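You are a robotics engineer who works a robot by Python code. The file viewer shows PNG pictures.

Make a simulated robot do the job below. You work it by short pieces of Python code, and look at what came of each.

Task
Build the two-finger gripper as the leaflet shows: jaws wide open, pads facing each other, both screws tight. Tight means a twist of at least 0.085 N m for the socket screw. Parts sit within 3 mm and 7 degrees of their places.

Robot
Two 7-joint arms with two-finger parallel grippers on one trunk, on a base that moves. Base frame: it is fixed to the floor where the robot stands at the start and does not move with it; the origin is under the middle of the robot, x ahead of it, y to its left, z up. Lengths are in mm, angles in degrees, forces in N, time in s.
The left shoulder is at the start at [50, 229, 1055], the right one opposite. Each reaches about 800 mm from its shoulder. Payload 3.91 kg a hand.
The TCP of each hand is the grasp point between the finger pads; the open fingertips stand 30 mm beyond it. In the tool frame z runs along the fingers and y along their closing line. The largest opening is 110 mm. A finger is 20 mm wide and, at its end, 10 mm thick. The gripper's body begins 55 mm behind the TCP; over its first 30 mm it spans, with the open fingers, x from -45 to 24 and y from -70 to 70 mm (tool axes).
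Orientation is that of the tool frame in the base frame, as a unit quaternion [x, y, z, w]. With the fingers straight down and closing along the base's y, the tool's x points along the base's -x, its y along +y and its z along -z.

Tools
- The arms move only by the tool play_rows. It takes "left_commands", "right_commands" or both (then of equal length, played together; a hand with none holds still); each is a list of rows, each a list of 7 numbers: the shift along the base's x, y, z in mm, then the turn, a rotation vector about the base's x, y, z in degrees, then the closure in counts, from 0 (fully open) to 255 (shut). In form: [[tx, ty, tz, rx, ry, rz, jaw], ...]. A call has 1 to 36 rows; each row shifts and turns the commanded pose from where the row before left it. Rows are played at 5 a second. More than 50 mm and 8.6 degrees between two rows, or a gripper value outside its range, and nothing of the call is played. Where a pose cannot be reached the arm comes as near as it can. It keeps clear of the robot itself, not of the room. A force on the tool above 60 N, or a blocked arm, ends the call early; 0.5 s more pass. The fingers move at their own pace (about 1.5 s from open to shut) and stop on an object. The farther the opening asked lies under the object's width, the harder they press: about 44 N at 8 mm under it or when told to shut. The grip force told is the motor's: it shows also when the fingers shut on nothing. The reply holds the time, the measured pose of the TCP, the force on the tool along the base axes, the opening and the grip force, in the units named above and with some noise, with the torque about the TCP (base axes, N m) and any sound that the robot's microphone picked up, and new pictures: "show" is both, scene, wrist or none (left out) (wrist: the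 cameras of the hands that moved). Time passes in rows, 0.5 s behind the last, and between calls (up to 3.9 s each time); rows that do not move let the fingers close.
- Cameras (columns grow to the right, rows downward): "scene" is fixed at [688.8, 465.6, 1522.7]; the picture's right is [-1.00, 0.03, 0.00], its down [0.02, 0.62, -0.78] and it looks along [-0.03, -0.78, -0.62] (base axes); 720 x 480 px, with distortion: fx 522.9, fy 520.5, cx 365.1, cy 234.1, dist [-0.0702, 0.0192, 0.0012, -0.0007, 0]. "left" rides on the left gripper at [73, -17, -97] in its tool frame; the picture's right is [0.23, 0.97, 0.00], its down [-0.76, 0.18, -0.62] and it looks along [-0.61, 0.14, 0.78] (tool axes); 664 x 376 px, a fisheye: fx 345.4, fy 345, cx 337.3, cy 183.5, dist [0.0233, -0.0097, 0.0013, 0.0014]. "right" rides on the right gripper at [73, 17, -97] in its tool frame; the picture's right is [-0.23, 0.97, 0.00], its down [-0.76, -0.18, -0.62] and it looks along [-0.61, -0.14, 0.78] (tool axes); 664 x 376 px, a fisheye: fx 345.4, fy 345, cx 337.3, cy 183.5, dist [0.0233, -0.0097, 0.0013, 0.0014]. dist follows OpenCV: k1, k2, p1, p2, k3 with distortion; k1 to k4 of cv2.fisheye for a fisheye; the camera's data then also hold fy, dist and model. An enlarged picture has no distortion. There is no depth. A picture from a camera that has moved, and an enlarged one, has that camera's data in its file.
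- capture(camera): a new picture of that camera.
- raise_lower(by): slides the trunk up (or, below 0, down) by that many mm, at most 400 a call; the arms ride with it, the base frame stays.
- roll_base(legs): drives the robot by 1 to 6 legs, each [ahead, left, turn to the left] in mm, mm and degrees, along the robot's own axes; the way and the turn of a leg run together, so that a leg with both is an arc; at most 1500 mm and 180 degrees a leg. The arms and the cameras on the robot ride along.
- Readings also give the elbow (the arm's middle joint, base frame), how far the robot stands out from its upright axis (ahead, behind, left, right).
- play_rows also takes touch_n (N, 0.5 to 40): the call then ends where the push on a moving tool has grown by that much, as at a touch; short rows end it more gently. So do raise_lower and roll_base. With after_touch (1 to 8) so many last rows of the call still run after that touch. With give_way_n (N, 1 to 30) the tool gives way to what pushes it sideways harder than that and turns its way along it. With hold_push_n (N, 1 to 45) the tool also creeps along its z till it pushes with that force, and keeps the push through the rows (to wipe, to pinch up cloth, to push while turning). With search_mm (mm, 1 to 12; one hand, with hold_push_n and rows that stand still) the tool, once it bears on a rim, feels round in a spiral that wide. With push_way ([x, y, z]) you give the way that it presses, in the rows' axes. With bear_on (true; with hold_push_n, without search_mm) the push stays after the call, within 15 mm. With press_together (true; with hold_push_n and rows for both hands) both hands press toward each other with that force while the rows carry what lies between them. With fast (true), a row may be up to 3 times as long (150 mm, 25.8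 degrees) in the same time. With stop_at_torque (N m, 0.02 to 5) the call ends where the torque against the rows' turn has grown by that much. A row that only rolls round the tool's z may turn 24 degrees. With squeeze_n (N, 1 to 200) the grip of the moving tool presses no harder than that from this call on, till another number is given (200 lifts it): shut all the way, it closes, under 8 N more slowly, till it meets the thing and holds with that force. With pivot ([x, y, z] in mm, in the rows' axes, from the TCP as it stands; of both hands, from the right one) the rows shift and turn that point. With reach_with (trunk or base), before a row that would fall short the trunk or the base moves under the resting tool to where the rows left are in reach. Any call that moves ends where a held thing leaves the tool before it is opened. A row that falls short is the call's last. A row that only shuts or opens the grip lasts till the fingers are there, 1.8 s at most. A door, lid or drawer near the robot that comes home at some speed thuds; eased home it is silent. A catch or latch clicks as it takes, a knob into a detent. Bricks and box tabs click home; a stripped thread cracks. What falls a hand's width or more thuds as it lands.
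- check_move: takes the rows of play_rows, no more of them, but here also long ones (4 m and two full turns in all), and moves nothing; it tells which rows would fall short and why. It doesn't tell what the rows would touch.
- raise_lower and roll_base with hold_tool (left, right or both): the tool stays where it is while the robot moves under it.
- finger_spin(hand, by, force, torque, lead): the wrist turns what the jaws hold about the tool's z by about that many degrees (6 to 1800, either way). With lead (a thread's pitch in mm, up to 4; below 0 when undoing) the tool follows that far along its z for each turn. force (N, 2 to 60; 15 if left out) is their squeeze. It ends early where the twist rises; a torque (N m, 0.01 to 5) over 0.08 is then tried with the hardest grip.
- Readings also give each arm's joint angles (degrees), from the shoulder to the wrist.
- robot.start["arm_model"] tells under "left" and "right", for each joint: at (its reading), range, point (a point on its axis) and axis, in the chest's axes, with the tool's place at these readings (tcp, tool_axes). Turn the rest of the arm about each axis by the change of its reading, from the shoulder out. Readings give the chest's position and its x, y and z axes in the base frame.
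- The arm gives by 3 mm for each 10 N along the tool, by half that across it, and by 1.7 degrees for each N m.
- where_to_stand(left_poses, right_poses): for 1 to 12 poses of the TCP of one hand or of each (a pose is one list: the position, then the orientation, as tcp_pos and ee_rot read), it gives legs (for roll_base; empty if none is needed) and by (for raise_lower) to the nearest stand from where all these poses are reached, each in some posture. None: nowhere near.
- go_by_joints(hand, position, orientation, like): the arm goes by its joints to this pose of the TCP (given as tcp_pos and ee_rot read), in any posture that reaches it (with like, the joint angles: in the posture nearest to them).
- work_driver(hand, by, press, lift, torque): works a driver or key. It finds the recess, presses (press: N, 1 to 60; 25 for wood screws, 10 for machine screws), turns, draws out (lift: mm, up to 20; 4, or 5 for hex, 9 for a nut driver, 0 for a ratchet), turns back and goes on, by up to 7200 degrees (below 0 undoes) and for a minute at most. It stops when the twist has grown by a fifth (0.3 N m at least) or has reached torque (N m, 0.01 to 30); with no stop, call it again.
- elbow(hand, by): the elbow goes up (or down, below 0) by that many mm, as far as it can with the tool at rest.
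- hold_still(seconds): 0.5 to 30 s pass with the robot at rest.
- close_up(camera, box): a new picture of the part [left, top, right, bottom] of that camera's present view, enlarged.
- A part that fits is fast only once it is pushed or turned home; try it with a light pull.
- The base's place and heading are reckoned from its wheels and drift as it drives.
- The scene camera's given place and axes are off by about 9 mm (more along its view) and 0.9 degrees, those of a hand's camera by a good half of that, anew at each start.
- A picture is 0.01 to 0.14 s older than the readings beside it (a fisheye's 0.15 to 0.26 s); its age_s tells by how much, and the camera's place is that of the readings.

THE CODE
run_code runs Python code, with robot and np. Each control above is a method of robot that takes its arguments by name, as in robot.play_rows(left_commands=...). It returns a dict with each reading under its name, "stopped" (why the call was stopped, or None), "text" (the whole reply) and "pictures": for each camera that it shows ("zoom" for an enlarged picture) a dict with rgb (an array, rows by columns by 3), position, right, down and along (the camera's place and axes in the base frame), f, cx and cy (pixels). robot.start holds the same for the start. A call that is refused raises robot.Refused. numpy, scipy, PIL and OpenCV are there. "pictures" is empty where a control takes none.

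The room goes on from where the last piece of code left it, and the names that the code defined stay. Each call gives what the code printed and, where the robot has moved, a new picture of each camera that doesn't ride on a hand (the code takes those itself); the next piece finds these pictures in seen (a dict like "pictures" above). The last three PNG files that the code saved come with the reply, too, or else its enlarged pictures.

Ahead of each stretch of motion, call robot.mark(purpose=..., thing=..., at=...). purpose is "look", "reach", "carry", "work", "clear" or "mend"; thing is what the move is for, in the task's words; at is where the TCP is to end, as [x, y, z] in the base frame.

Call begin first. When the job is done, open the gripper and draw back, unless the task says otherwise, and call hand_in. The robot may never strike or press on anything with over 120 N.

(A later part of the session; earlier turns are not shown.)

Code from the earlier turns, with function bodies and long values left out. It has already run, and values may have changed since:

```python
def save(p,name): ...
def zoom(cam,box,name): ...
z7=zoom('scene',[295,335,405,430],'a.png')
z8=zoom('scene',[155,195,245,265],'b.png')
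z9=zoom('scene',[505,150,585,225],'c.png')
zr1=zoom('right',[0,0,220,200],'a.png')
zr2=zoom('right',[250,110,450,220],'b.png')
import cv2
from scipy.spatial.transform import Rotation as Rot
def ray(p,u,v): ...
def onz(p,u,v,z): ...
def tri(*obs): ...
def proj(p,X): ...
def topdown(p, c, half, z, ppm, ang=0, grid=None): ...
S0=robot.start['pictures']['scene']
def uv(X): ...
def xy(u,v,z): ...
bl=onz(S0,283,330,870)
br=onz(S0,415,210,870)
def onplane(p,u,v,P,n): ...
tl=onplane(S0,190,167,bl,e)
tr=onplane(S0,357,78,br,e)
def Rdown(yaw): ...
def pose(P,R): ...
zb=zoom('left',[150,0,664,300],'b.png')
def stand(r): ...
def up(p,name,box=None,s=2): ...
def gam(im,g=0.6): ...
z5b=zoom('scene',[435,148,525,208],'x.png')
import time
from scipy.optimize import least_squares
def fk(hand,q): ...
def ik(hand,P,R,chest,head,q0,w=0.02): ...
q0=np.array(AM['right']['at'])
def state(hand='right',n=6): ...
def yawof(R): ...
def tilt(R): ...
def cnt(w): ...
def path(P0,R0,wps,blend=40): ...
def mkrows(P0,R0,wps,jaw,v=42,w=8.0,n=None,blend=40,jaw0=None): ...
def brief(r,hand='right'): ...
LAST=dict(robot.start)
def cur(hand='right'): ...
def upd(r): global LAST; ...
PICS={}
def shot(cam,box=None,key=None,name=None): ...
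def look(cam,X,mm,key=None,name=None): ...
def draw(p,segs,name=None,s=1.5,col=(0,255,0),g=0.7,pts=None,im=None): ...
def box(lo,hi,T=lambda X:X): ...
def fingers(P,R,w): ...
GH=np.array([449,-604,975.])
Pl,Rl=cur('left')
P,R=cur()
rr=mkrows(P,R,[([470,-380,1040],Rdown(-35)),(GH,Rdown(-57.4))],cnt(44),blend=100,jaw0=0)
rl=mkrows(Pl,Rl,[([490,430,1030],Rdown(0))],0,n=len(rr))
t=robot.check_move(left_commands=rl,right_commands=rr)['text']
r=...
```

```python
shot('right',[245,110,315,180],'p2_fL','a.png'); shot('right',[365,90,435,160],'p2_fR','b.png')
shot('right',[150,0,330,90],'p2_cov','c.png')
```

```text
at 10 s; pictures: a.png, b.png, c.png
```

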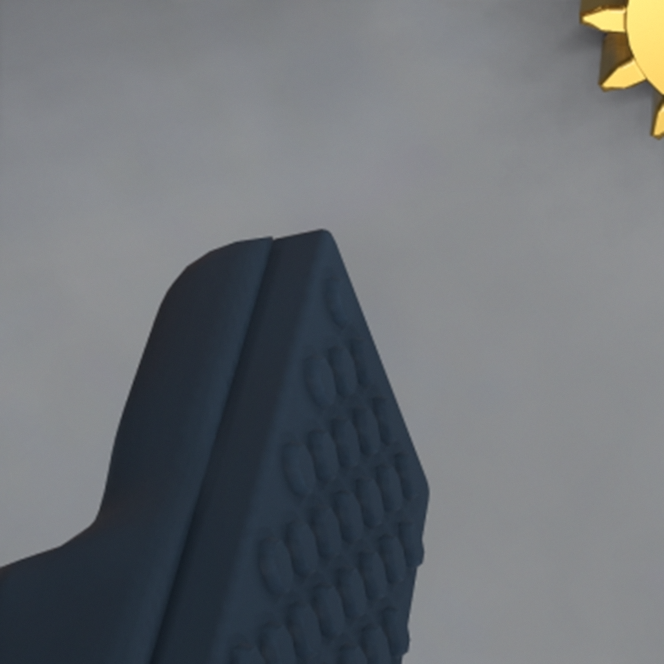

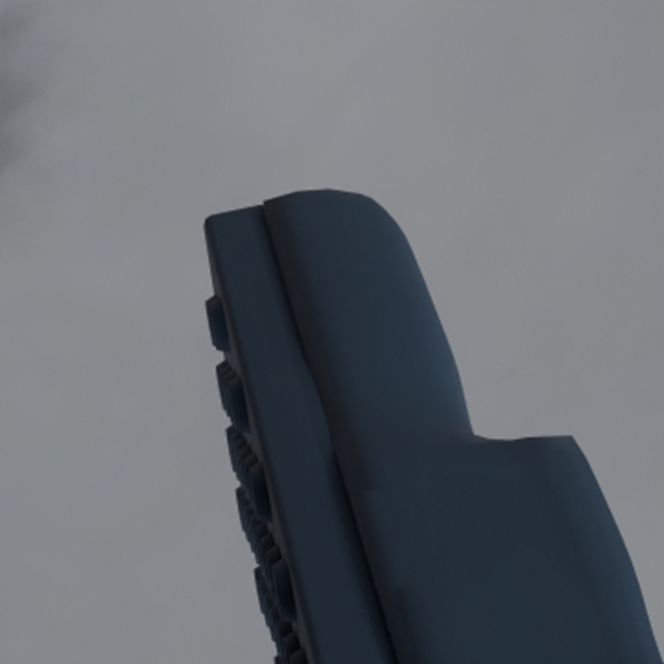

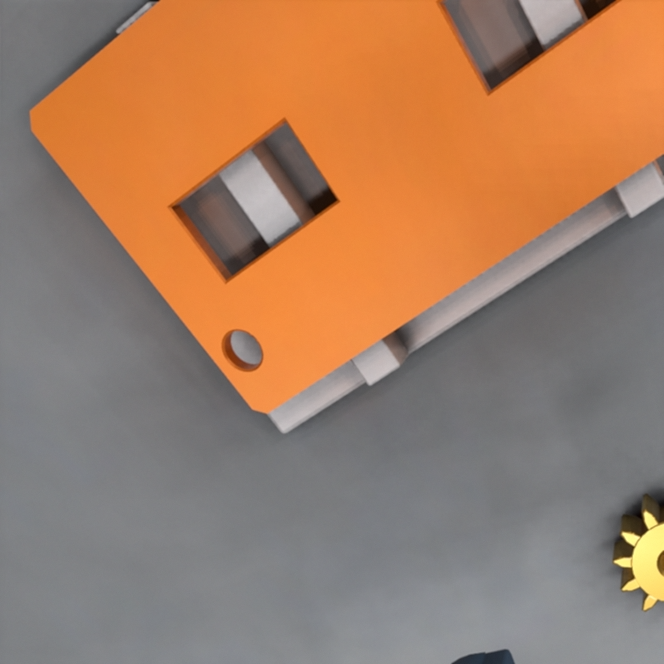

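```python
shot('scene',[405,233,465,273],'s_rack1','a.png'); shot('scene',[407,288,467,328],'s_rack2','b.png')
up(z5b,'c.png',s=1.5)
for k in ('p1_full','p2_full'):
    p=PICS[k]; P=np.array(p['st']['right_tcp_pos']);R=Rot.from_quat(p['st']['right_ee_rot']); print(R.inv().apply(p['position']-P),R.inv().apply([p['right'],p['down'],p['along']]).round(4).tolist())
```

```text
[ 72.5   16.07 -95.9 ] [[-0.2275, 0.9738, -0.0016], [-0.7627, -0.1791, -0.6214], [-0.6055, -0.1402, 0.7835]]
[ 73.55  17.03 -98.1 ] [[-0.2256, 0.9742, -0.0008], [-0.7625, -0.1771, -0.6224], [-0.6064, -0.1397, 0.7826]]
at 10 s; pictures: a.png, b.png, c.png
```

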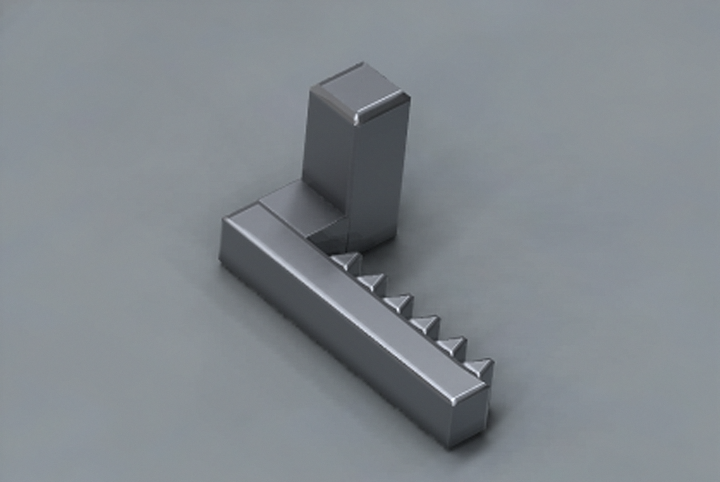

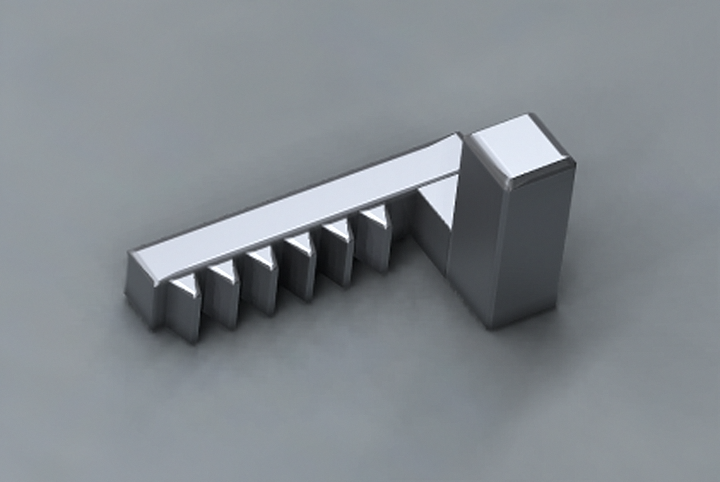

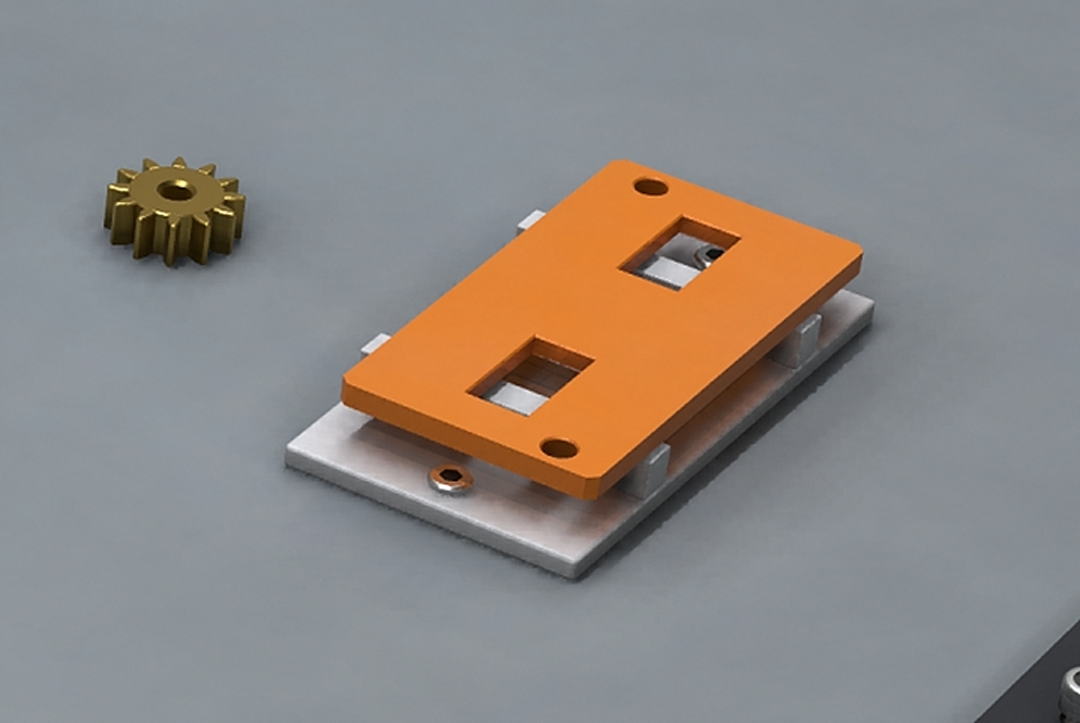

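```python
for k,p in dict(z7=z7,z5b=z5b,z9=z9,z8=z8).items(): p=dict(p); p['cam']='scene'; p['st']=None; PICS[k]=p
for k,p in dict(zr1=zr1,zr2=zr2).items(): p=dict(p); p['cam']='right'; p['st']={a:b for a,b in robot.start.items() if a!='pictures'}; PICS[k]=p
def orth(p):
    u,_,vt=np.linalg.svd(np.array([p['right'],p['down'],p['along']],float).T); return Rot.from_matrix(u@vt)
MN_t=np.array([72.8,16.8,-96.9]); MN_R=orth(dict(right=[-0.2268,0.9739,0],down=[-0.7622,-0.1775,-0.6226],along=[-0.6064,-0.1412,0.7826]))
SC_t=np.array(S0['position']); SC_R=orth(S0)
def rect2px(p,c,half,z,ppm,ang,j,i):
    n=int(2*half*ppm); a=np.radians(ang); XY=np.array(c[:2])+(j-n/2)/ppm*np.array([np.sin(a),-np.cos(a)])+(n/2-i)/ppm*np.array([np.cos(a),np.sin(a)])
    return tuple(proj(p,[*XY,z])[0])
h7=lambda j,i:rect2px(z7,[695.39,4.53],65,899,8,-40.7,j,i)
# parameters: name:(value,sigma)
PAR=dict(zt=(870,20),hH=(28,5),hx=(48,3),hy=(16,3),px=(41.6,3),py=(22.6,3),Hy=(27.6,3),Hx=(53.6,3),pd=(10,3),ph=(9,3),
 H_x=(695,50),H_y=(2,50),H_a=(-131.4,5),C_x=(380,50),C_y=(-540,50),C_a=(-131.4,5),C_z=(22,10),so=(42,3),si=(16,3),sy=(6.6,2),
 R1_x=(529,50),R1_y=(-304,50),R1_a=(-56,10),R2_x=(525,50),R2_y=(-151,50),R2_a=(-157,10),rp=(6,2),rl=(49,5),ry0=(14.5,3),ry1=(22,3),rhb=(9,3),rhp=(28,5),rt0=(-46,5),ryt=(10,3),
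 G_x=(451,50),G_y=(-604,50),G_a=(17,20),gh=(9,3),gr=(14,2),SA_x=(296,50),SA_y=(-443,50),SB_x=(320,50),SB_y=(-418,50),S_z=(20,10),fa=(9.8,0.5),fd=(0.3,0.4),fe=(0,0.3))
def obj(v,o,X,z0=0):
    a=np.radians(v[o+'_a']); c,s=np.cos(a),np.sin(a); X=np.array(X,float)
    return np.array([v[o+'_x']+c*X[0]-s*X[1],v[o+'_y']+s*X[0]+c*X[1],v['zt']+z0+X[2]])
OBS=[]
def ob(pic,expr,u,w,sig=1.5,sc=1): OBS.append((pic,compile(expr,'e','eval'),(u+0.5)/sc-0.5,(w+0.5)/sc-0.5,sig,expr))
for e,a in [('H(hx,hy,hH)',(923,382)),('H(-hx,-hy,hH)',(156,642)),('H(px,py,hH)',(874,337)),('H(px,-py,hH)',(869,699)),('H(-px,-py,hH)',(205,691)),('H(-px,py,hH)',(209,329)),('H(px,Hy,hH)',(877,296)),('H(px,-Hy,hH)',(870,738)),('H(-px,-Hy,hH)',(205,731)),('H(-px,Hy,hH)',(209,289)),('H(0,0,hH-pd+ph)',(534,517)),('H(0,0,hH-pd)',(495,552)),('H(px,py,hH-pd)',(826,376)),('H(Hx-2,-Hy,0)',(801,844)),('H(-Hx+2,-Hy,0)',(14,835)),('H(Hx-2,-Hy,hH)',(950,740)),('H(-Hx+2,-Hy,hH)',(122,730)),('H(-Hx+2,Hy,hH)',(130,287)),('H(Hx-2,Hy,hH)',(958,296))]: ob('z7',e,*h7(*a),1.0)
for e,a in [('H(hx,hy,hH)',(72,327)),('H(0,0,hH-pd+ph)',(254,348)),('H(px,-py,hH)',(188,212)),('H(px,py,hH)',(80,353)),('H(-px,py,hH)',(318,473)),('H(px,-Hy,hH)',(197,195)),('H(px,Hy,hH)',(68,367)),('H(-px,Hy,hH)',(306,488)),('H(Hx-2,-Hy,0)',(141,130))]: ob('p1_hous',e,*a)
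def rk(pic,o,d):
    E=dict(pb='(rp,ry1,rhb)',fb='(-rl,ry1,rhb)',ff='(-rl,ry0,rhb)',fb0='(-rl,ry1,0)',pb0='(rp,ry1,0)',top='(0,0,rhp)',mm='(-rp,-rp,0)',pm='(rp,-rp,0)')
    for k,a in d.items(): ob(pic,o+(E[k] if k in E else '(rt0+%d*6.2832,ryt,rhb)'%k),*a,2.0)
rk('s_rack1','R1',dict(pb=(221,217),fb=(454,404),ff=(490,385),fb0=(449,451),pb0=(219,261),top=(361,89),mm=(397,238)))
rk('s_rack2','R2',{**dict(fb=(129,249),ff=(157,284),pb=(460,131),fb0=(124,294),top=(523,146),mm=(490,332),pm=(557,308)),0:(199,295),5:(389,227)})
rk('p1_rack1','R1',dict(ff=(555,243),fb=(600,273),pb=(464,498),top=(309,426),mm=(370,336),fb0=(613,259)))
rk('p1_rack2','R2',{**dict(pb=(126,208),fb=(381,527),ff=(418,497),top=(252,168),pm=(280,64),mm=(335,135)),0:(422,457),5:(280,274)})
rk('zr2','R1',dict(top=(92,397),fb=(221,323),pb=(131,404))); rk('zr2','R2',dict(top=(504,307),pb=(438,298),fb=(511,388)))
for e,a in [('C(hx,hy)',(651,186)),('C(-hx,-hy)',(559,447)),('C(so,sy)',(682,214)),('C(so,-sy)',(743,235)),('C(si,-sy)',(680,291)),('C(si,sy)',(616,269)),('C(-si,sy)',(533,335)),('C(-si,-sy)',(597,360)),('C(-so,-sy)',(529,417)),('C(-so,sy)',(465,392)),('G(0,0,gh)',(177,190))]: ob('z5b',e,*a,1.0,1.5)
for e,a in [('C(hx,hy)',(243,350)),('C(so,sy)',(228,282)),('C(so,-sy)',(169,206)),('C(si,-sy)',(286,118)),('C(si,sy)',(341,202)),('C(-si,sy)',(490,96))]: ob('p2_cov',e,*a)
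for e,a in [('C(hx,hy)',(289,431)),('C(-hx,-hy)',(436,450)),('G(0,0,gh)',(378,526)),('(SA_x,SA_y,zt+S_z)',(377,281)),('(SB_x,SB_y,zt+S_z)',(449,313))]: ob('zr1',e,*a)
ob('z9','(SA_x,SA_y,zt+S_z)',287,300); ob('z9','(SB_x,SB_y,zt+S_z)',235,355)
for e,a in [('G(0,0,gh)',(299,501)),('G(0,gr,gh)',(301,380)),('G(gr,0,gh)',(423,503)),('G(0,-gr,gh)',(297,614)),('G(-gr,0,gh)',(175,498)),('G(0,gr,0)',(303,347)),('G(gr,0,0)',(422,460)),('G(-gr,0,0)',(178,458))]: ob('p2_gear',e,*a,2)
ob('p2_sc','G(0,0,gh)',342,352)
ob('fingL','F(1,-1)',535,197,2.5,1.5);ob('fingL','F(-1,-1)',696,490,2.5,1.5);ob('fingR','F(1,1)',183,241,2.5,1.5);ob('fingR','F(-1,1)',181,530,4,1.5)
ob('p2_fL','F(1,-1)',328,227,3);ob('p2_fL','F(-1,-1)',430,490,3);ob('p2_fR','F(1,1)',203,216,3)
ob('p2_sc','F(-1,-1)',448,65);ob('p2_sc','F(1,-1)',498,93);ob('p2_sc','F(1,1)',368,140,2)
ob('p1_sc','F(-1,-1)',336,214,2,1.5);ob('p1_sc','F(1,-1)',446,212,2,1.5)
def stopkey(p): return None if p['st'] is None else p['st']['time_s']
STOPSIG={0.0:(3,0.3)}
SOL={}
def withcam(p,t,R):
    q=dict(p); M=R.as_matrix(); q['position']=t; q['right'],q['down'],q['along']=M.T; return q
def dR(x): return Rot.from_rotvec(np.radians(x))
def camof(p,s):
    if p['cam']=='scene': return SC_t+s['sc'][:3],SC_R*dR(s['sc'][3:])
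    P,R=toolof(p,s); return P+R.apply(MN_t+s['mt'][:3]),R*MN_R*dR(s['mt'][3:])
def toolof(p,s):
    st=p['st']; d=s.get(('p',stopkey(p)),np.zeros(6))
    return np.array(st['right_tcp_pos'])+d[:3],dR(d[3:])*Rot.from_quat(st['right_ee_rot'])
def BA(verbose=True,thr=2.5):
    global SOL,VAL
    stops={}
    for o in OBS:
        p=PICS[o[0]]
        if p['cam']=='right' or (o[5][0] in 'FT' and p['st']): 
            if stopkey(p) not in stops or p['cam']=='right': stops[stopkey(p)]=p
    names=list(PAR); blocks=['sc','mt']+[('p',k) for k in stops]
    x0=np.r_[[SOL.get(n,PAR[n][0]) for n in names],np.concatenate([SOL.get(b,np.zeros(6)) for b in blocks])]
    pv=np.array([PAR[n] for n in names],float); pics=sorted({o[0] for o in OBS})
    def unpack(x):
        s=dict(zip(names,x)); 
        for i,b in enumerate(blocks): s[b]=x[len(names)+6*i:len(names)+6*i+6]
        return s
    def res(x,detail=False):
        s=unpack(x); out=[(x[:len(names)]-pv[:,0])/pv[:,1],s['sc']/[6,6,6,.6,.6,.6],s['mt']/[3,3,3,.35,.35,.35]]
        for k,p in stops.items():
            a,b=STOPSIG.get(k,(0.8,0.12)); d=s[('p',k)]; out.append(d/[a,a,min(a,1.2),0.12,0.12,b])
            if p['cam']=='right':
                P,R=toolof(p,s); out.append((P+R.apply(MN_t)-p['position'])/[a,a,min(a,1.2)]); out.append(np.degrees((R*MN_R*orth(p).inv()).as_rotvec())/[0.12,0.12,b])
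        env={n:s[n] for n in names}
        for o in [n[:-2] for n in names if n.endswith('_a') and n!='C_a']: env[o]=(lambda o:lambda *X:obj(s,o,X))(o)
        env['C']=lambda x,y,z=0:obj(s,'C',(x,y,z),s['C_z']); env['np']=np
        E=np.zeros((len(OBS),2))
        for pk in pics:
            p=PICS[pk]; t,Rc=camof(p,s); M=Rc.as_matrix()
            if p['st']:
                P,R=toolof(p,s); w=p.get('w',p['st']['right_gripper_width']); Rm=R.as_matrix()
                env['F']=lambda a,b:P+Rm@np.array([a*s['fa'],b*(w/2+s['fd']),30-s['fe']]); env['T']=lambda *X:P+Rm@np.array(X)
            idx=[i for i,o in enumerate(OBS) if o[0]==pk]
            c=(np.array([eval(OBS[i][1],env) for i in idx])-t)@M
            E[idx]=(c[:,:2]/c[:,2:]*p['f']+[p['cx'],p['cy']]-[OBS[i][2:4] for i in idx])/np.array([[OBS[i][4]] for i in idx])
        if detail: return E
        return np.concatenate(out+[E.ravel()])
    r=least_squares(res,x0,loss='soft_l1',f_scale=2,x_scale='jac',max_nfev=40)
    SOL=unpack(r.x); sd=unpack(np.sqrt(np.diag(np.linalg.inv(r.jac.T@r.jac)))); E=res(r.x,True)
    if verbose:
        print('rms',np.sqrt((E**2).mean())); print(', '.join('%s %.2f(%.2f)'%(n,SOL[n],sd[n]) for n in names))
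        for b in blocks: print(b,SOL[b],sd[b])
    for o,e in zip(OBS,E):
        if np.abs(e).max()>thr: print('  off',o[0],o[5],e*o[4])
def cal(p):
    if isinstance(p,str): p=PICS[p]
    return withcam(p,*camof(p,SOL))
t=time.time(); BA(); print(time.time()-t)
```

```text
rms 0.6299362731890468
zt 849.10(0.92), hH 31.28(0.34), hx 48.24(0.19), hy 16.99(0.16), px 41.86(0.16), py 22.89(0.15), Hy 27.92(0.13), Hx 54.06(0.21), pd 9.93(0.38), ph 8.52(0.56), H_x 699.67(1.04), H_y -1.56(0.92), H_a -131.21(0.13), C_x 382.07(0.60), C_y -562.61(0.72), C_a -131.26(0.18), C_z 19.46(0.61), so 42.55(0.20), si 15.98(0.15), sy 7.02(0.08), R1_x 535.60(0.62), R1_y -307.81(0.71), R1_a -56.38(0.27), R2_x 530.76(0.72), R2_y -147.45(0.64), R2_a -156.68(0.25), rp 5.74(0.10), rl 49.53(0.20), ry0 14.64(0.25), ry1 22.28(0.18), rhb 9.69(0.23), rhp 29.61(0.32), rt0 -45.12(0.20), ryt 10.34(0.23), G_x 455.77(0.64), G_y -627.12(0.80), G_a 18.55(0.41), gh 10.67(0.45), gr 14.03(0.11), SA_x 293.01(0.89), SA_y -471.31(1.58), SB_x 319.64(0.85), SB_y -439.75(1.51), S_z 15.22(1.25), fa 9.71(0.10), fd 0.94(0.14), fe 0.01(0.30)
sc [ -0.78   1.1  -12.2   -0.01  -0.44   0.05] [1.67 1.9  2.31 0.08 0.1  0.13]
mt [ 1.61  1.45 -1.38  0.14 -0.02 -0.11] [0.43 0.35 0.58 0.15 0.12 0.08]
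('p', 1.9) [ 0.37 -0.43 -1.04  0.08 -0.04 -0.03] [0.52 0.55 0.51 0.08 0.08 0.07]
('p', 0.0) [ 1.36 -0.15 -0.56 -0.08 -0.06 -0.1 ] [0.95 0.88 0.72 0.08 0.08 0.12]
('p', 10.4) [-0.33  0.55  1.15  0.05  0.09  0.1 ] [0.54 0.58 0.53 0.08 0.09 0.09]
5.664067983627319
at 10 s; pictures: none, as the robot has not moved
```

```python
def true():
    k=LAST['time_s']; P,R=cur()
    if ('p',k) in SOL:
        d=SOL[('p',k)]; return P+d[:3],dR(d[3:])*R
    p=shot('right'); Rc=orth(p)*MN_R.inv(); Rm=Rot.concatenate([R,Rc]).mean()
    return (P+p['position']-Rm.apply(MN_t))/2,Rm
JAW=cnt(44)
def go(wps,w=None,v=42,blend=30,start=None,extra=0,check=True,ramp=False,wr=8.0,**kw):
    global JAW
    P,R=start or true(); j0=JAW
    if w is not None: JAW=cnt(w)
    rows=mkrows(P,R,wps,JAW,v=v,w=wr,blend=blend,jaw0=j0 if ramp else None)+[[0,0,0,0,0,0,JAW]]*extra
    if check:
        t=robot.check_move(right_commands=rows)['text']
        if 'short' in t: JAW=j0; raise Exception(t)
    r=upd(robot.play_rows(right_commands=rows,**kw)); brief(r); return r
G=np.array([SOL['G_x'],SOL['G_y'],SOL['zt']])
robot.mark(purpose='reach',thing='gear',at=list(G+[0,0,33]))
go([(G+[0,0,70],Rdown(-56.5)),(G+[0,0,33.5],Rdown(-56.5))],v=22)
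look('right',G+[0,0,8],75,'p3_gear','a.png'); look('scene',G+[0,0,15],80,'p3_sc','b.png')
print(true())
```

```text
t 12.0 stop None P [455.3, -627.3, 880.2] yaw -56.87 tilt [ 0.25 -0.26] F [0.5, -0.7, -0.4] M [0.03, 0.01, -0.02] w 43.4 gf 0.1 q [102.0, 97.3, -116.8, 64.7, -84.8, 75.5, -156.5] elbow [ 460. -197. 1144.]
   > right joints allow a turn about the tool's z of: [320.0, -10.0]
(array([ 454.63, -627.96,  880.32]), Rotation.from_matrix(array([[-0.55,  0.84,  0.01],
                            [ 0.84,  0.55, -0.  ],
                            [-0.01,  0.  , -1.  ]])))
at 12 s; pictures: scene, a.png, b.png
```

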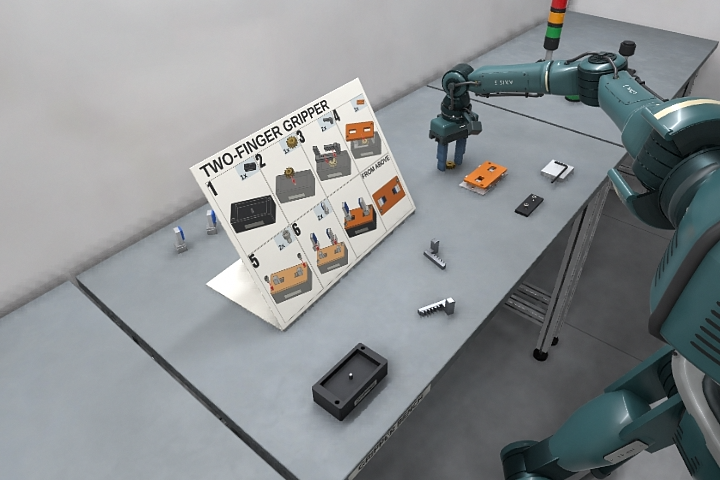

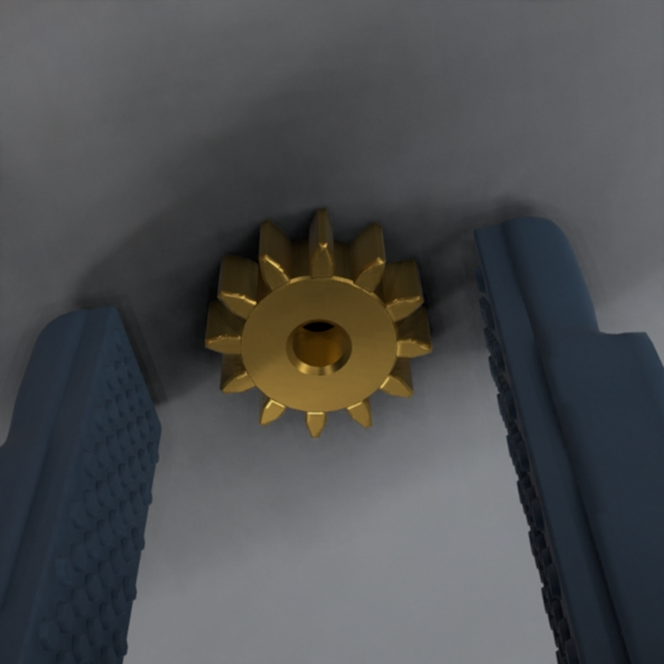

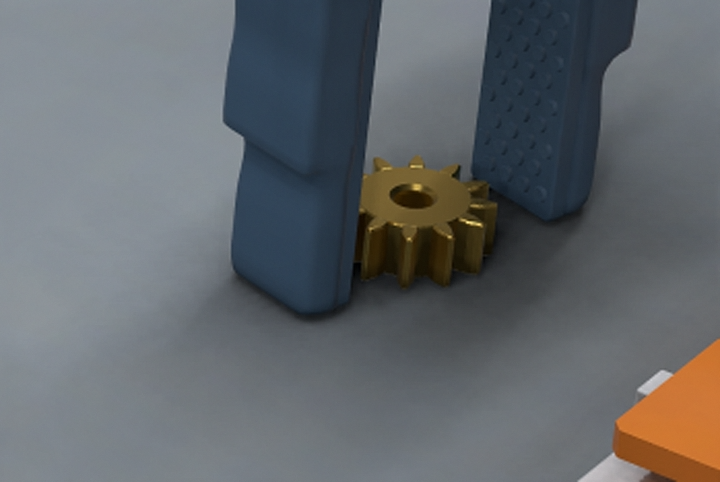

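```python
for e,a in [('G(0,0,gh)',(319,347)),('G(0,gr,gh)',(323,243)),('G(gr,0,gh)',(431,349)),('G(0,-gr,gh)',(315,437)),('G(-gr,0,gh)',(205,345)),('G(0,gr,0)',(321,207)),('G(gr,0,0)',(428,308)),('G(-gr,0,0)',(209,303)),('F(1,-1)',(116,306)),('F(-1,-1)',(161,428)),('F(1,1)',(474,230))]: ob('p3_gear',e,*a,1.5)
for e,a in [('G(0,0,gh)',(413,195)),('F(1,-1)',(551,222)),('F(-1,-1)',(472,177)),('F(1,1)',(349,303))]: ob('p3_sc',e,*a,2)
BA()
P,R=true(); print(P,yawof(R),tilt(R),R.inv().apply(obj(SOL,'G',(0,0,0))-P))
```

```text
rms 0.8164790208989892
zt 849.54(0.73), hH 31.18(0.33), hx 48.13(0.18), hy 16.95(0.15), px 41.78(0.15), py 22.82(0.14), Hy 27.85(0.13), Hx 53.96(0.19), pd 9.92(0.38), ph 8.52(0.56), H_x 698.72(0.96), H_y -1.19(0.86), H_a -131.17(0.12), C_x 381.95(0.47), C_y -561.15(0.57), C_a -131.27(0.17), C_z 19.57(0.52), so 42.47(0.20), si 15.95(0.14), sy 7.00(0.08), R1_x 535.08(0.55), R1_y -306.92(0.64), R1_a -56.32(0.27), R2_x 530.17(0.69), R2_y -146.94(0.61), R2_a -156.60(0.25), rp 5.74(0.10), rl 49.41(0.19), ry0 14.61(0.25), ry1 22.23(0.18), rhb 9.65(0.23), rhp 29.57(0.32), rt0 -45.06(0.20), ryt 10.32(0.23), G_x 455.24(0.47), G_y -625.39(0.61), G_a 18.55(0.28), gh 10.19(0.27), gr 13.79(0.09), SA_x 293.01(0.81), SA_y -470.31(1.54), SB_x 319.58(0.78), SB_y -438.76(1.47), S_z 15.40(1.22), fa 9.66(0.08), fd 0.97(0.12), fe 0.01(0.30)
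sc [ -0.77   0.05 -12.99  -0.04  -0.39  -0.04] [1.6  1.7  2.19 0.08 0.09 0.12]
mt [ 1.15  1.23 -1.75  0.35  0.03 -0.09] [0.41 0.32 0.54 0.15 0.11 0.08]
('p', 1.9) [ 0.34 -0.3  -1.14  0.07 -0.09 -0.01] [0.51 0.54 0.51 0.08 0.09 0.07]
('p', 0.0) [ 2.    0.02 -0.41 -0.09 -0.07 -0.09] [0.94 0.86 0.71 0.08 0.08 0.11]
('p', 10.4) [-0.59  1.41  0.69  0.13  0.13  0.09] [0.42 0.51 0.43 0.09 0.09 0.08]
('p', 12.0) [-0.37 -1.66  0.52  0.02 -0.12  0.04] [0.46 0.55 0.48 0.08 0.09 0.09]
  off p3_gear G(0,-gr,gh) [0.8  4.22]
  off p3_sc F(1,-1) [-5.31 -3.89]
  off p3_sc F(-1,-1) [-3.55 -7.19]
  off p3_sc F(1,1) [-4.46 -5.14]
[ 454.93 -628.96  880.72] -56.830560532637435 [ 0.37 -0.24] [ 3.04  2.11 31.17]
at 12 s; pictures: none, as the robot has not moved
```

```python
a=look('right',G+[0,0,8],75,'p3b_gear','a.png'); b=look('scene',G+[0,0,15],80,'p3b_sc','b.png')
for k in ('p3_gear','p3b_gear','p3_sc','p3b_sc'): print({x:y for x,y in PICS[k].items() if x not in('rgb','st')})
def shift(p,q,b):
    f=lambda p:cv2.cvtColor(np.asarray(p['rgb']).astype('uint8'),cv2.COLOR_RGB2GRAY).astype('float32')[b[1]:b[3],b[0]:b[2]]
    A,B=f(p),f(q); W=np.eye(2,3,dtype='float32'); cc,W=cv2.findTransformECC(A,B,W,cv2.MOTION_TRANSLATION); return W[:,2],cc
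print(shift(PICS['p3_gear'],a,[190,190,450,450]),shift(PICS['p3_sc'],b,[210,200,350,330]))
```

```text
{'position': array([ 427.6, -558.1,  976.9]), 'right': array([0.94, 0.34, 0.01]), 'down': array([ 0.26, -0.73,  0.63]), 'along': array([ 0.22, -0.59, -0.78]), 'f': 1159.3, 'cx': 314.2, 'cy': 487.7, 'age_s': 0.19, 'cam': 'right'}
{'position': array([ 427.6, -558.1,  976.9]), 'right': array([0.94, 0.34, 0.01]), 'down': array([ 0.26, -0.73,  0.63]), 'along': array([ 0.22, -0.59, -0.78]), 'f': 1159.3, 'cx': 314.2, 'cy': 487.7, 'age_s': 0.19, 'cam': 'right'}
{'position': array([ 688.8,  465.6, 1522.7]), 'right': array([-1.  ,  0.03,  0.  ]), 'down': array([ 0.02,  0.62, -0.78]), 'along': array([-0.03, -0.78, -0.62]), 'f': 7511.2, 'cx': -807.0, 'cy': 1220.8, 'age_s': 0.046, 'cam': 'scene'}
{'position': array([ 688.8,  465.6, 1522.7]), 'right': array([-1.  ,  0.03,  0.  ]), 'down': array([ 0.02,  0.62, -0.78]), 'along': array([-0.03, -0.78, -0.62]), 'f': 7511.2, 'cx': -807.0, 'cy': 1220.8, 'age_s': 0.046, 'cam': 'scene'}
(array([0., 0.], dtype=float32), 0.9999116224044236) (array([0.02, 0.01], dtype=float32), 0.9998744172445386)
at 12 s; pictures: a.png, b.png
```

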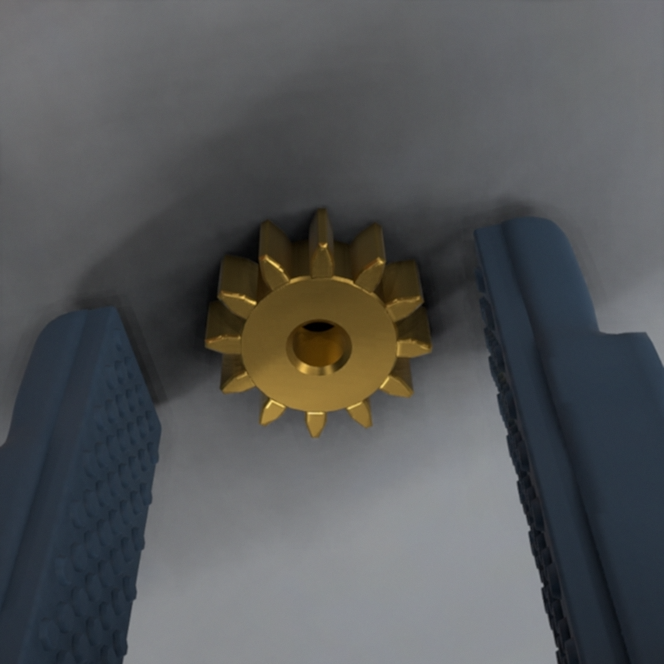

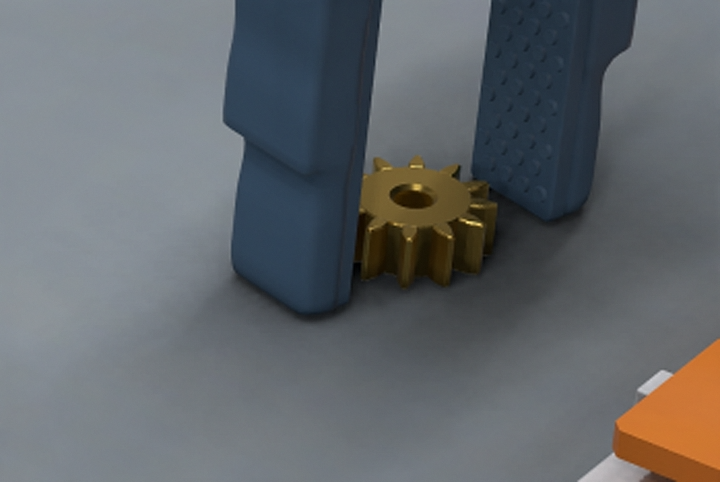

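```python
for k in ('p2_gear','p2_cov','p2_fL','p2_fR','p3_gear'):
    st=dict(PICS[k]['st']); st['time_s']=round(st['time_s']-0.19,2); PICS[k]['st']=st; STOPSIG[st['time_s']]=(1.8,0.3)
import inspect
OBS[:]=[o for o in OBS if not (o[0] in('p2_gear','p3_gear') and 'G(0,-gr' in o[5])]
BA()
P,R=true(); print(P,yawof(R),tilt(R),R.inv().apply(obj(SOL,'G',(0,0,0))-P))
```

```text
rms 0.6045427744047487
zt 848.90(0.94), hH 31.35(0.33), hx 48.24(0.20), hy 16.98(0.16), px 41.92(0.16), py 22.89(0.15), Hy 27.94(0.14), Hx 54.12(0.21), pd 10.02(0.38), ph 8.61(0.56), H_x 699.68(1.00), H_y -0.65(0.87), H_a -131.18(0.12), C_x 381.98(0.55), C_y -561.90(0.97), C_a -131.23(0.18), C_z 19.14(0.52), so 42.56(0.21), si 15.98(0.14), sy 7.00(0.08), R1_x 535.56(0.56), R1_y -306.87(0.73), R1_a -56.30(0.27), R2_x 530.61(0.68), R2_y -146.72(0.62), R2_a -156.60(0.25), rp 5.76(0.10), rl 49.52(0.20), ry0 14.64(0.25), ry1 22.26(0.18), rhb 9.72(0.23), rhp 29.70(0.32), rt0 -45.12(0.21), ryt 10.34(0.23), G_x 455.74(0.52), G_y -626.21(1.08), G_a 18.67(0.34), gh 10.06(0.27), gr 13.91(0.11), SA_x 292.94(0.90), SA_y -470.33(1.65), SB_x 319.52(0.85), SB_y -438.83(1.56), S_z 15.43(1.23), fa 9.68(0.08), fd 0.96(0.11), fe 0.01(0.30)
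sc [  0.3    1.04 -10.15  -0.15  -0.38  -0.05] [1.64 1.89 2.28 0.08 0.09 0.12]
mt [ 1.77  0.98 -1.43  0.13  0.16 -0.01] [0.41 0.33 0.54 0.15 0.12 0.08]
('p', 1.9) [ 0.3  -0.37 -1.1   0.07  0.02 -0.02] [0.51 0.54 0.5  0.08 0.08 0.07]
('p', 0.0) [ 0.83 -0.11 -0.43 -0.11 -0.05 -0.07] [0.97 0.87 0.71 0.08 0.08 0.11]
('p', 10.21) [-0.93  1.38  0.58  0.02 -0.01  0.27] [0.54 0.88 0.58 0.08 0.08 0.17]
('p', 10.4) [ 0.14 -0.06  0.03  0.   -0.   -0.  ] [0.51 0.73 0.54 0.12 0.12 0.12]
('p', 11.81) [-0.09 -1.69  1.43  0.02 -0.1   0.08] [0.59 0.88 0.79 0.08 0.09 0.2 ]
('p', 12.0) [-0.32  0.16 -0.17  0.02  0.    0.  ] [0.54 0.73 0.59 0.12 0.12 0.12]
[ 454.98 -627.14  880.03] -56.87044392778697 [ 0.25 -0.25] [ 0.54  1.11 31.13]
at 12 s; pictures: none, as the robot has not moved
```

```python
P,R=true()
robot.mark(purpose='reach',thing='gear',at=list(P+[0.7,0.7,0.7]))
JAW=255
r=upd(robot.play_rows(right_commands=[[0.7,0.7,0.7,0,0,0,cnt(36)],[0,0,0,0,0,0,255],[0,0,0,0,0,0,255],[0,0,0,0,0,0,255]],squeeze_n=25)); brief(r)
look('right',G+[0,0,8],60,'p4_gear','a.png'); look('scene',G+[0,0,15],80,'p4_sc','b.png')
```

```text
t 13.5 stop None P [454.6, -626.2, 880.3] yaw -56.87 tilt [ 0.25 -0.26] F [-0.3, -0.5, 0.5] M [0.0, 0.01, -0.03] w 26.1 gf 21.5 q [102.0, 97.3, -116.6, 64.9, -85.0, 75.7, -156.3] elbow [ 460. -197. 1144.]
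   > right joints allow a turn about the tool's z of: [320.0, -10.0]
at 14 s; pictures: scene, a.png, b.png
```

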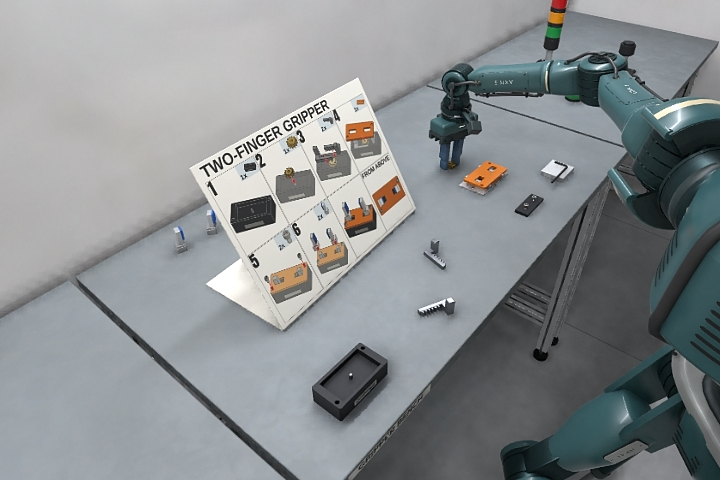

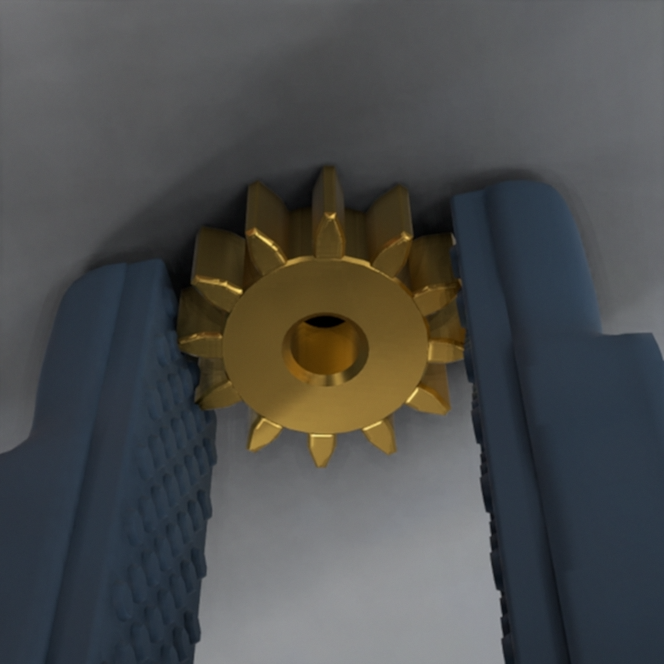

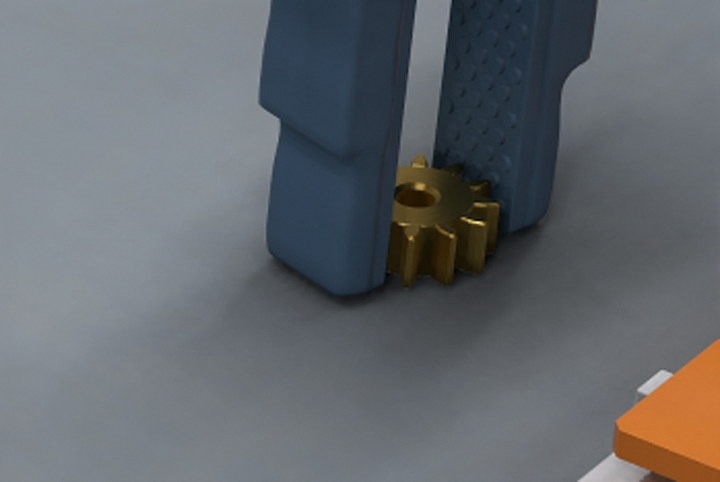

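```python
H=lambda *X:obj(SOL,'H',X); hH=SOL['hH']
P,R=true()
tgt=H(0,0,hH+4+31.5)
robot.mark(purpose='carry',thing='gear',at=list(tgt))
go([(P+[0,0,75],R),(xy(640,-20,975),Rdown(-57.5)),(tgt+[0,0,45],Rdown(-57.7)),(tgt,Rdown(-57.7))],v=42,blend=60,extra=2)
look('right',H(0,0,hH),135,'p5_h','a.png'); look('right',H(0,0,hH+12),55,'p5_g','b.png'); look('scene',H(0,0,hH+5),110,'p5_sc','c.png')
```

```text
t 15.7 stop stopped in row 9 (right hand): the held thing left the tool; the commanded pose is now the measured one P [481.5, -423.5, 975.4] yaw -57.23 tilt [ 0.26 -0.01] F [-0.2, -0.1, 0.4] M [0.05, 0.0, 0.01] w 6.7 gf 0.1 q [104.5, 104.4, -99.2, 112.6, -91.6, 95.7, -114.8] elbow [ 431. -216. 1138.]
   > right joints allow a turn about the tool's z of: [280.0, -50.0]
   > heard: thud
   > stopped in row 9 (right hand): the held thing left the tool; the commanded pose is now the measured one
Traceback (most recent call last):
  File "code30", line 7, in <module>
    look('right',H(0,0,hH),135,'p5_h','a.png'); look('right',H(0,0,hH+12),55,'p5_g','b.png'); look('scene',H(0,0,hH+5),110,'p5_sc','c.png')
    ~~~~^^^^^^^^^^^^^^^^^^^^^^^^^^^^^^^^^^^^^^
  File "code15", line 15, in look
    return shot(cam,b,key,name)
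  File "code15", line 5, in shot
    else: r=robot.close_up(camera=cam,box=[int(round(b)) for b in box]); p=r['pictures']['zoom']
            ~~~~~~~~~~~~~~^^^^^^^^^^^^^^^^^^^^^^^^^^^^^^^^^^^^^^^^^^^^^
Refused: 522 is not a number from 0 to 376
at 16 s; pictures: scene
```

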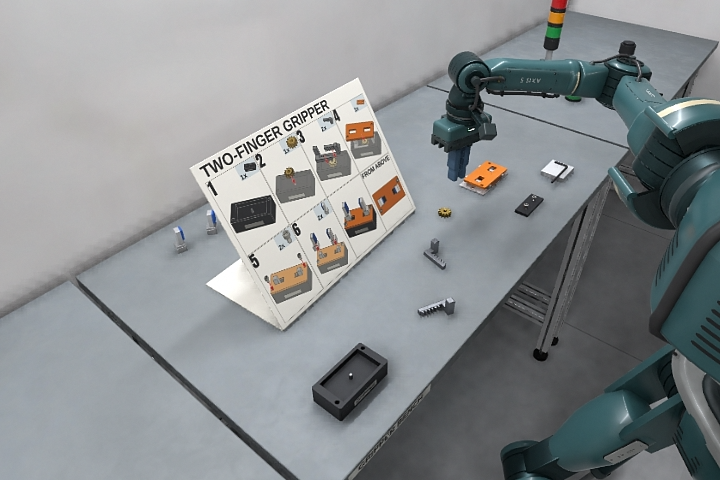

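```python
f=cal(shot('scene')); X=onz(f,444,213,857); print(X)
shot('right',None,'p5_full','a.png'); look('scene',X,80,'p5_sc','b.png'); look('right',X,60,'p5_g','c.png')
print(LAST['text'])
```

```text
[ 499.37 -424.75  857.  ]
time_s: 15.7
left_tcp_pos: [488.1, 431.6, 1030.1]
left_ee_rot: [0.002, 1.0, 0.0, -0.001]
left_force: [-1.4, -0.8, -0.6]
left_moment: [-0.02, -0.03, 0.01]
left_gripper_width: 110.2
left_gripper_force: 0.0
left_joint angles: [116.5, 89.4, -101.1, 133.3, -79.1, 101.0, -135.0]
left_elbow: [269.3, 627.3, 1162.8]
right_tcp_pos: [481.5, -423.5, 975.4]
right_ee_rot: [0.479, 0.878, 0.001, 0.002]
right_force: [-0.2, -0.1, 0.4]
right_moment: [0.05, 0.0, 0.01]
right_gripper_width: 6.7
right_gripper_force: 0.1
right_joint angles: [104.5, 104.4, -99.2, 112.6, -91.6, 95.7, -114.8]
right_elbow: [185.4, -444.7, 1137.8]
right joints allow a turn about the tool's z of: [280.0, -50.0]
trunk travel left (down, up): [-374.0, 129.0]
robot x, y, heading: [190.7, 91.8, -0.3]
stands out: [353.0, 295.0, 601.0, 586.0]
chest position: [191.8, 87.8, 1153.7]
chest axes: [[1.0, -0.0057, 0.0008], [0.0057, 1.0, 0.0007], [-0.0008, -0.0007, 1.0]]
heard: thud
stopped in row 9 (right hand): the held thing left the tool; the commanded pose is now the measured one
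at 16 s; pictures: a.png, b.png, c.png
```

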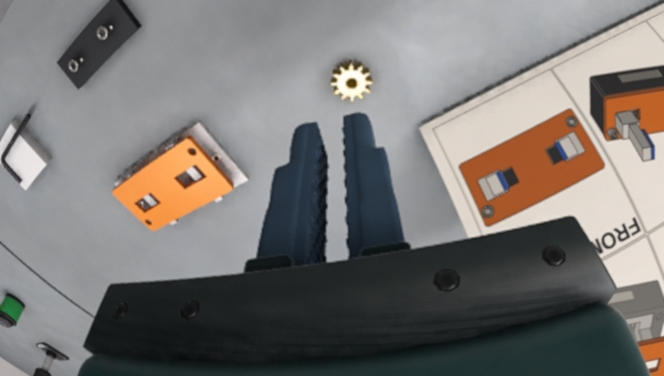

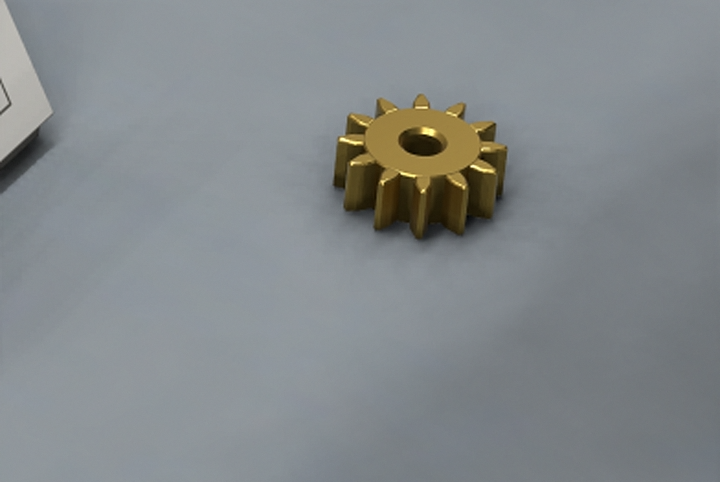

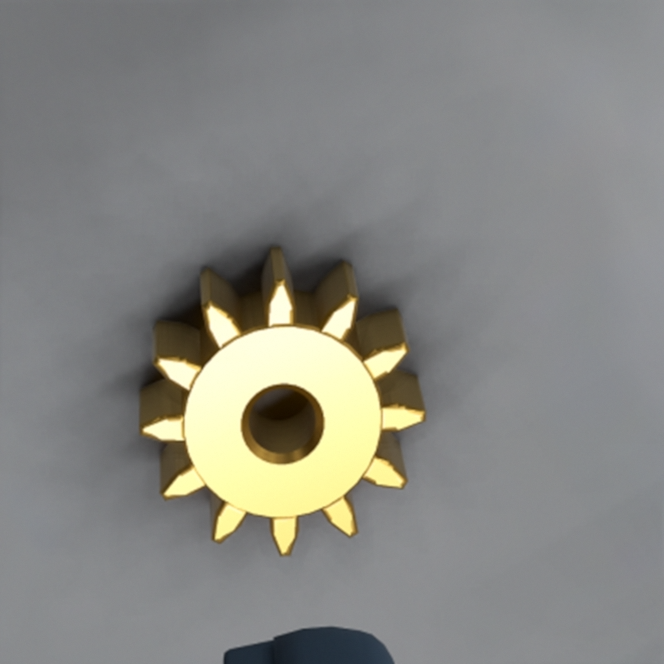

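```python
p=cal('p5_sc'); zt=SOL['zt']
c=onz(p,423,141,zt+10); print(c)
tips=[(421,94),(507,148),(422,190),(338,140)]
for t in tips: d=onz(p,*t,zt+10)-c; print(np.degrees(np.arctan2(d[1],d[0]))%30,np.linalg.norm(d))
q=cal('p5_g'); c2=onz(q,283,424,zt+10); print(c2)
for t in [(280,279),(425,416),(286,556),(142,429)]: d=onz(q,*t,zt+10)-c2; print(np.degrees(np.arctan2(d[1],d[0]))%30,np.linalg.norm(d))
def toolray(p,u,v,z):
    p=PICS[p] if isinstance(p,str) else p
    q=withcam(p,MN_t+SOL['mt'][:3],MN_R*dR(SOL['mt'][3:])); return onz(q,u,v,z)
print('pad corners',toolray('p4_gear',166,257,30),toolray('p4_gear',452,194,30),'gear',toolray('p4_gear',325,349,21.4))
print('open',toolray('p3_gear',116,306,30),toolray('p3_gear',474,230,30))
SC=cal(S0)
bl=onz(SC,283,330,zt); br=onz(SC,415,210,zt); e=(bl-br)/np.linalg.norm(bl-br)
tl=onplane(SC,190,167,bl,e); tr=onplane(SC,357,78,br,e)
print('leaflet',uv(bl),uv(br),uv(tl),uv(tr),'foot',uv(onz(SC,207,284,zt)),'gear',uv(c))
for n,(a,b) in dict(e1=(346,478),e2=(560,225),backL=(75,278),backR=(427,85),jaw1=(182,250),jaw2=(212,231)).items(): print(n,uv(onz(SC,a,b,zt)))
```

```text
[ 496.63 -430.4   858.9 ]
23.032134354768615 13.508536100321079
19.963780254212736 13.866286763440439
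20.940968751431853 13.871285730019546
27.030366898668323 14.11286852472382
[ 495.24 -428.7   858.9 ]
22.473308992164135 14.04486847534859
22.961509837373487 13.820246901478253
22.586062525339813 13.826432913508222
21.725505428540345 13.757251127984581
pad corners [  9.6 -13.6  30. ] [ 9.9  14.21 30.  ] gear [ 1.36  0.11 21.4 ]
open [  9.48 -22.53  30.  ] [ 9.6  22.74 30.  ]
Traceback (most recent call last):
  File "code32", line 13, in <module>
    SC=cal(S0)
  File "code24", line 97, in cal
    return withcam(p,*camof(p,SOL))
                      ~~~~~^^^^^^^
  File "code24", line 49, in camof
    if p['cam']=='scene': return SC_t+s['sc'][:3],SC_R*dR(s['sc'][3:])
       ~^^^^^^^
KeyError: 'cam'
at 16 s; pictures: none, as the robot has not moved
```

```python
SC=cal(shot('scene'))
bl=onz(SC,283,330,zt); br=onz(SC,415,210,zt); e=(bl-br)/np.linalg.norm(bl-br)
tl=onplane(SC,190,167,bl,e); tr=onplane(SC,357,78,br,e)
print('leaflet',uv(bl),uv(br),uv(tl),uv(tr),'foot',uv(onz(SC,207,284,zt)),'gear',uv(c))
for n,(a,b) in dict(e1=(346,478),e2=(560,225),backL=(75,278),backR=(427,85),jaw1=(182,250),jaw2=(212,231)).items(): print(n,uv(onz(SC,a,b,zt)))
G=np.array([496.2,-429.8,zt])
robot.mark(purpose='mend',thing='gear',at=list(G+[0,0,32]))
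go([(G+[0,0,80],Rdown(-53)),(G+[0,0,60],Rdown(-52.5)),(G+[0,0,33],Rdown(-52.5))],w=42,v=18,extra=2,squeeze_n=200)
look('right',G+[0,0,8],75,'p6_gear','a.png'); look('scene',G+[0,0,15],80,'p6_sc','b.png')
print(true())
```

```text
leaflet [690.61 442.29 848.9 ] [715.88  23.97 848.9 ] [ 842.33  451.46 1111.66] [ 867.49   33.13 1112.27] foot [879.17 453.59 848.9 ] gear [657.18  -2.45 858.9 ]
e1 [444.34 567.81 848.9 ]
e2 [ 447.43 -124.44  848.9 ]
backL [1087.97  603.33  848.9 ]
backR [1081.39 -569.96  848.9 ]
jaw1 [997.3  424.51 848.9 ]
jaw2 [1000.    348.06  848.9 ]
t 18.0 stop None P [496.6, -430.2, 883.6] yaw -52.62 tilt [-0.21  0.1 ] F [0.4, 0.1, -0.3] M [0.01, 0.01, -0.03] w 42.4 gf 0.1 q [94.4, 100.2, -107.9, 107.5, -94.9, 77.5, -119.7] elbow [ 446. -208. 1142.]
   > right joints allow a turn about the tool's z of: [290.0, -50.0]
(array([ 496.28, -430.13,  883.71]), Rotation.from_matrix(array([[-0.61,  0.79, -0.  ],
                            [ 0.79,  0.61, -0.  ],
                            [ 0.  , -0.  , -1.  ]])))
at 18 s; pictures: scene, a.png, b.png
```

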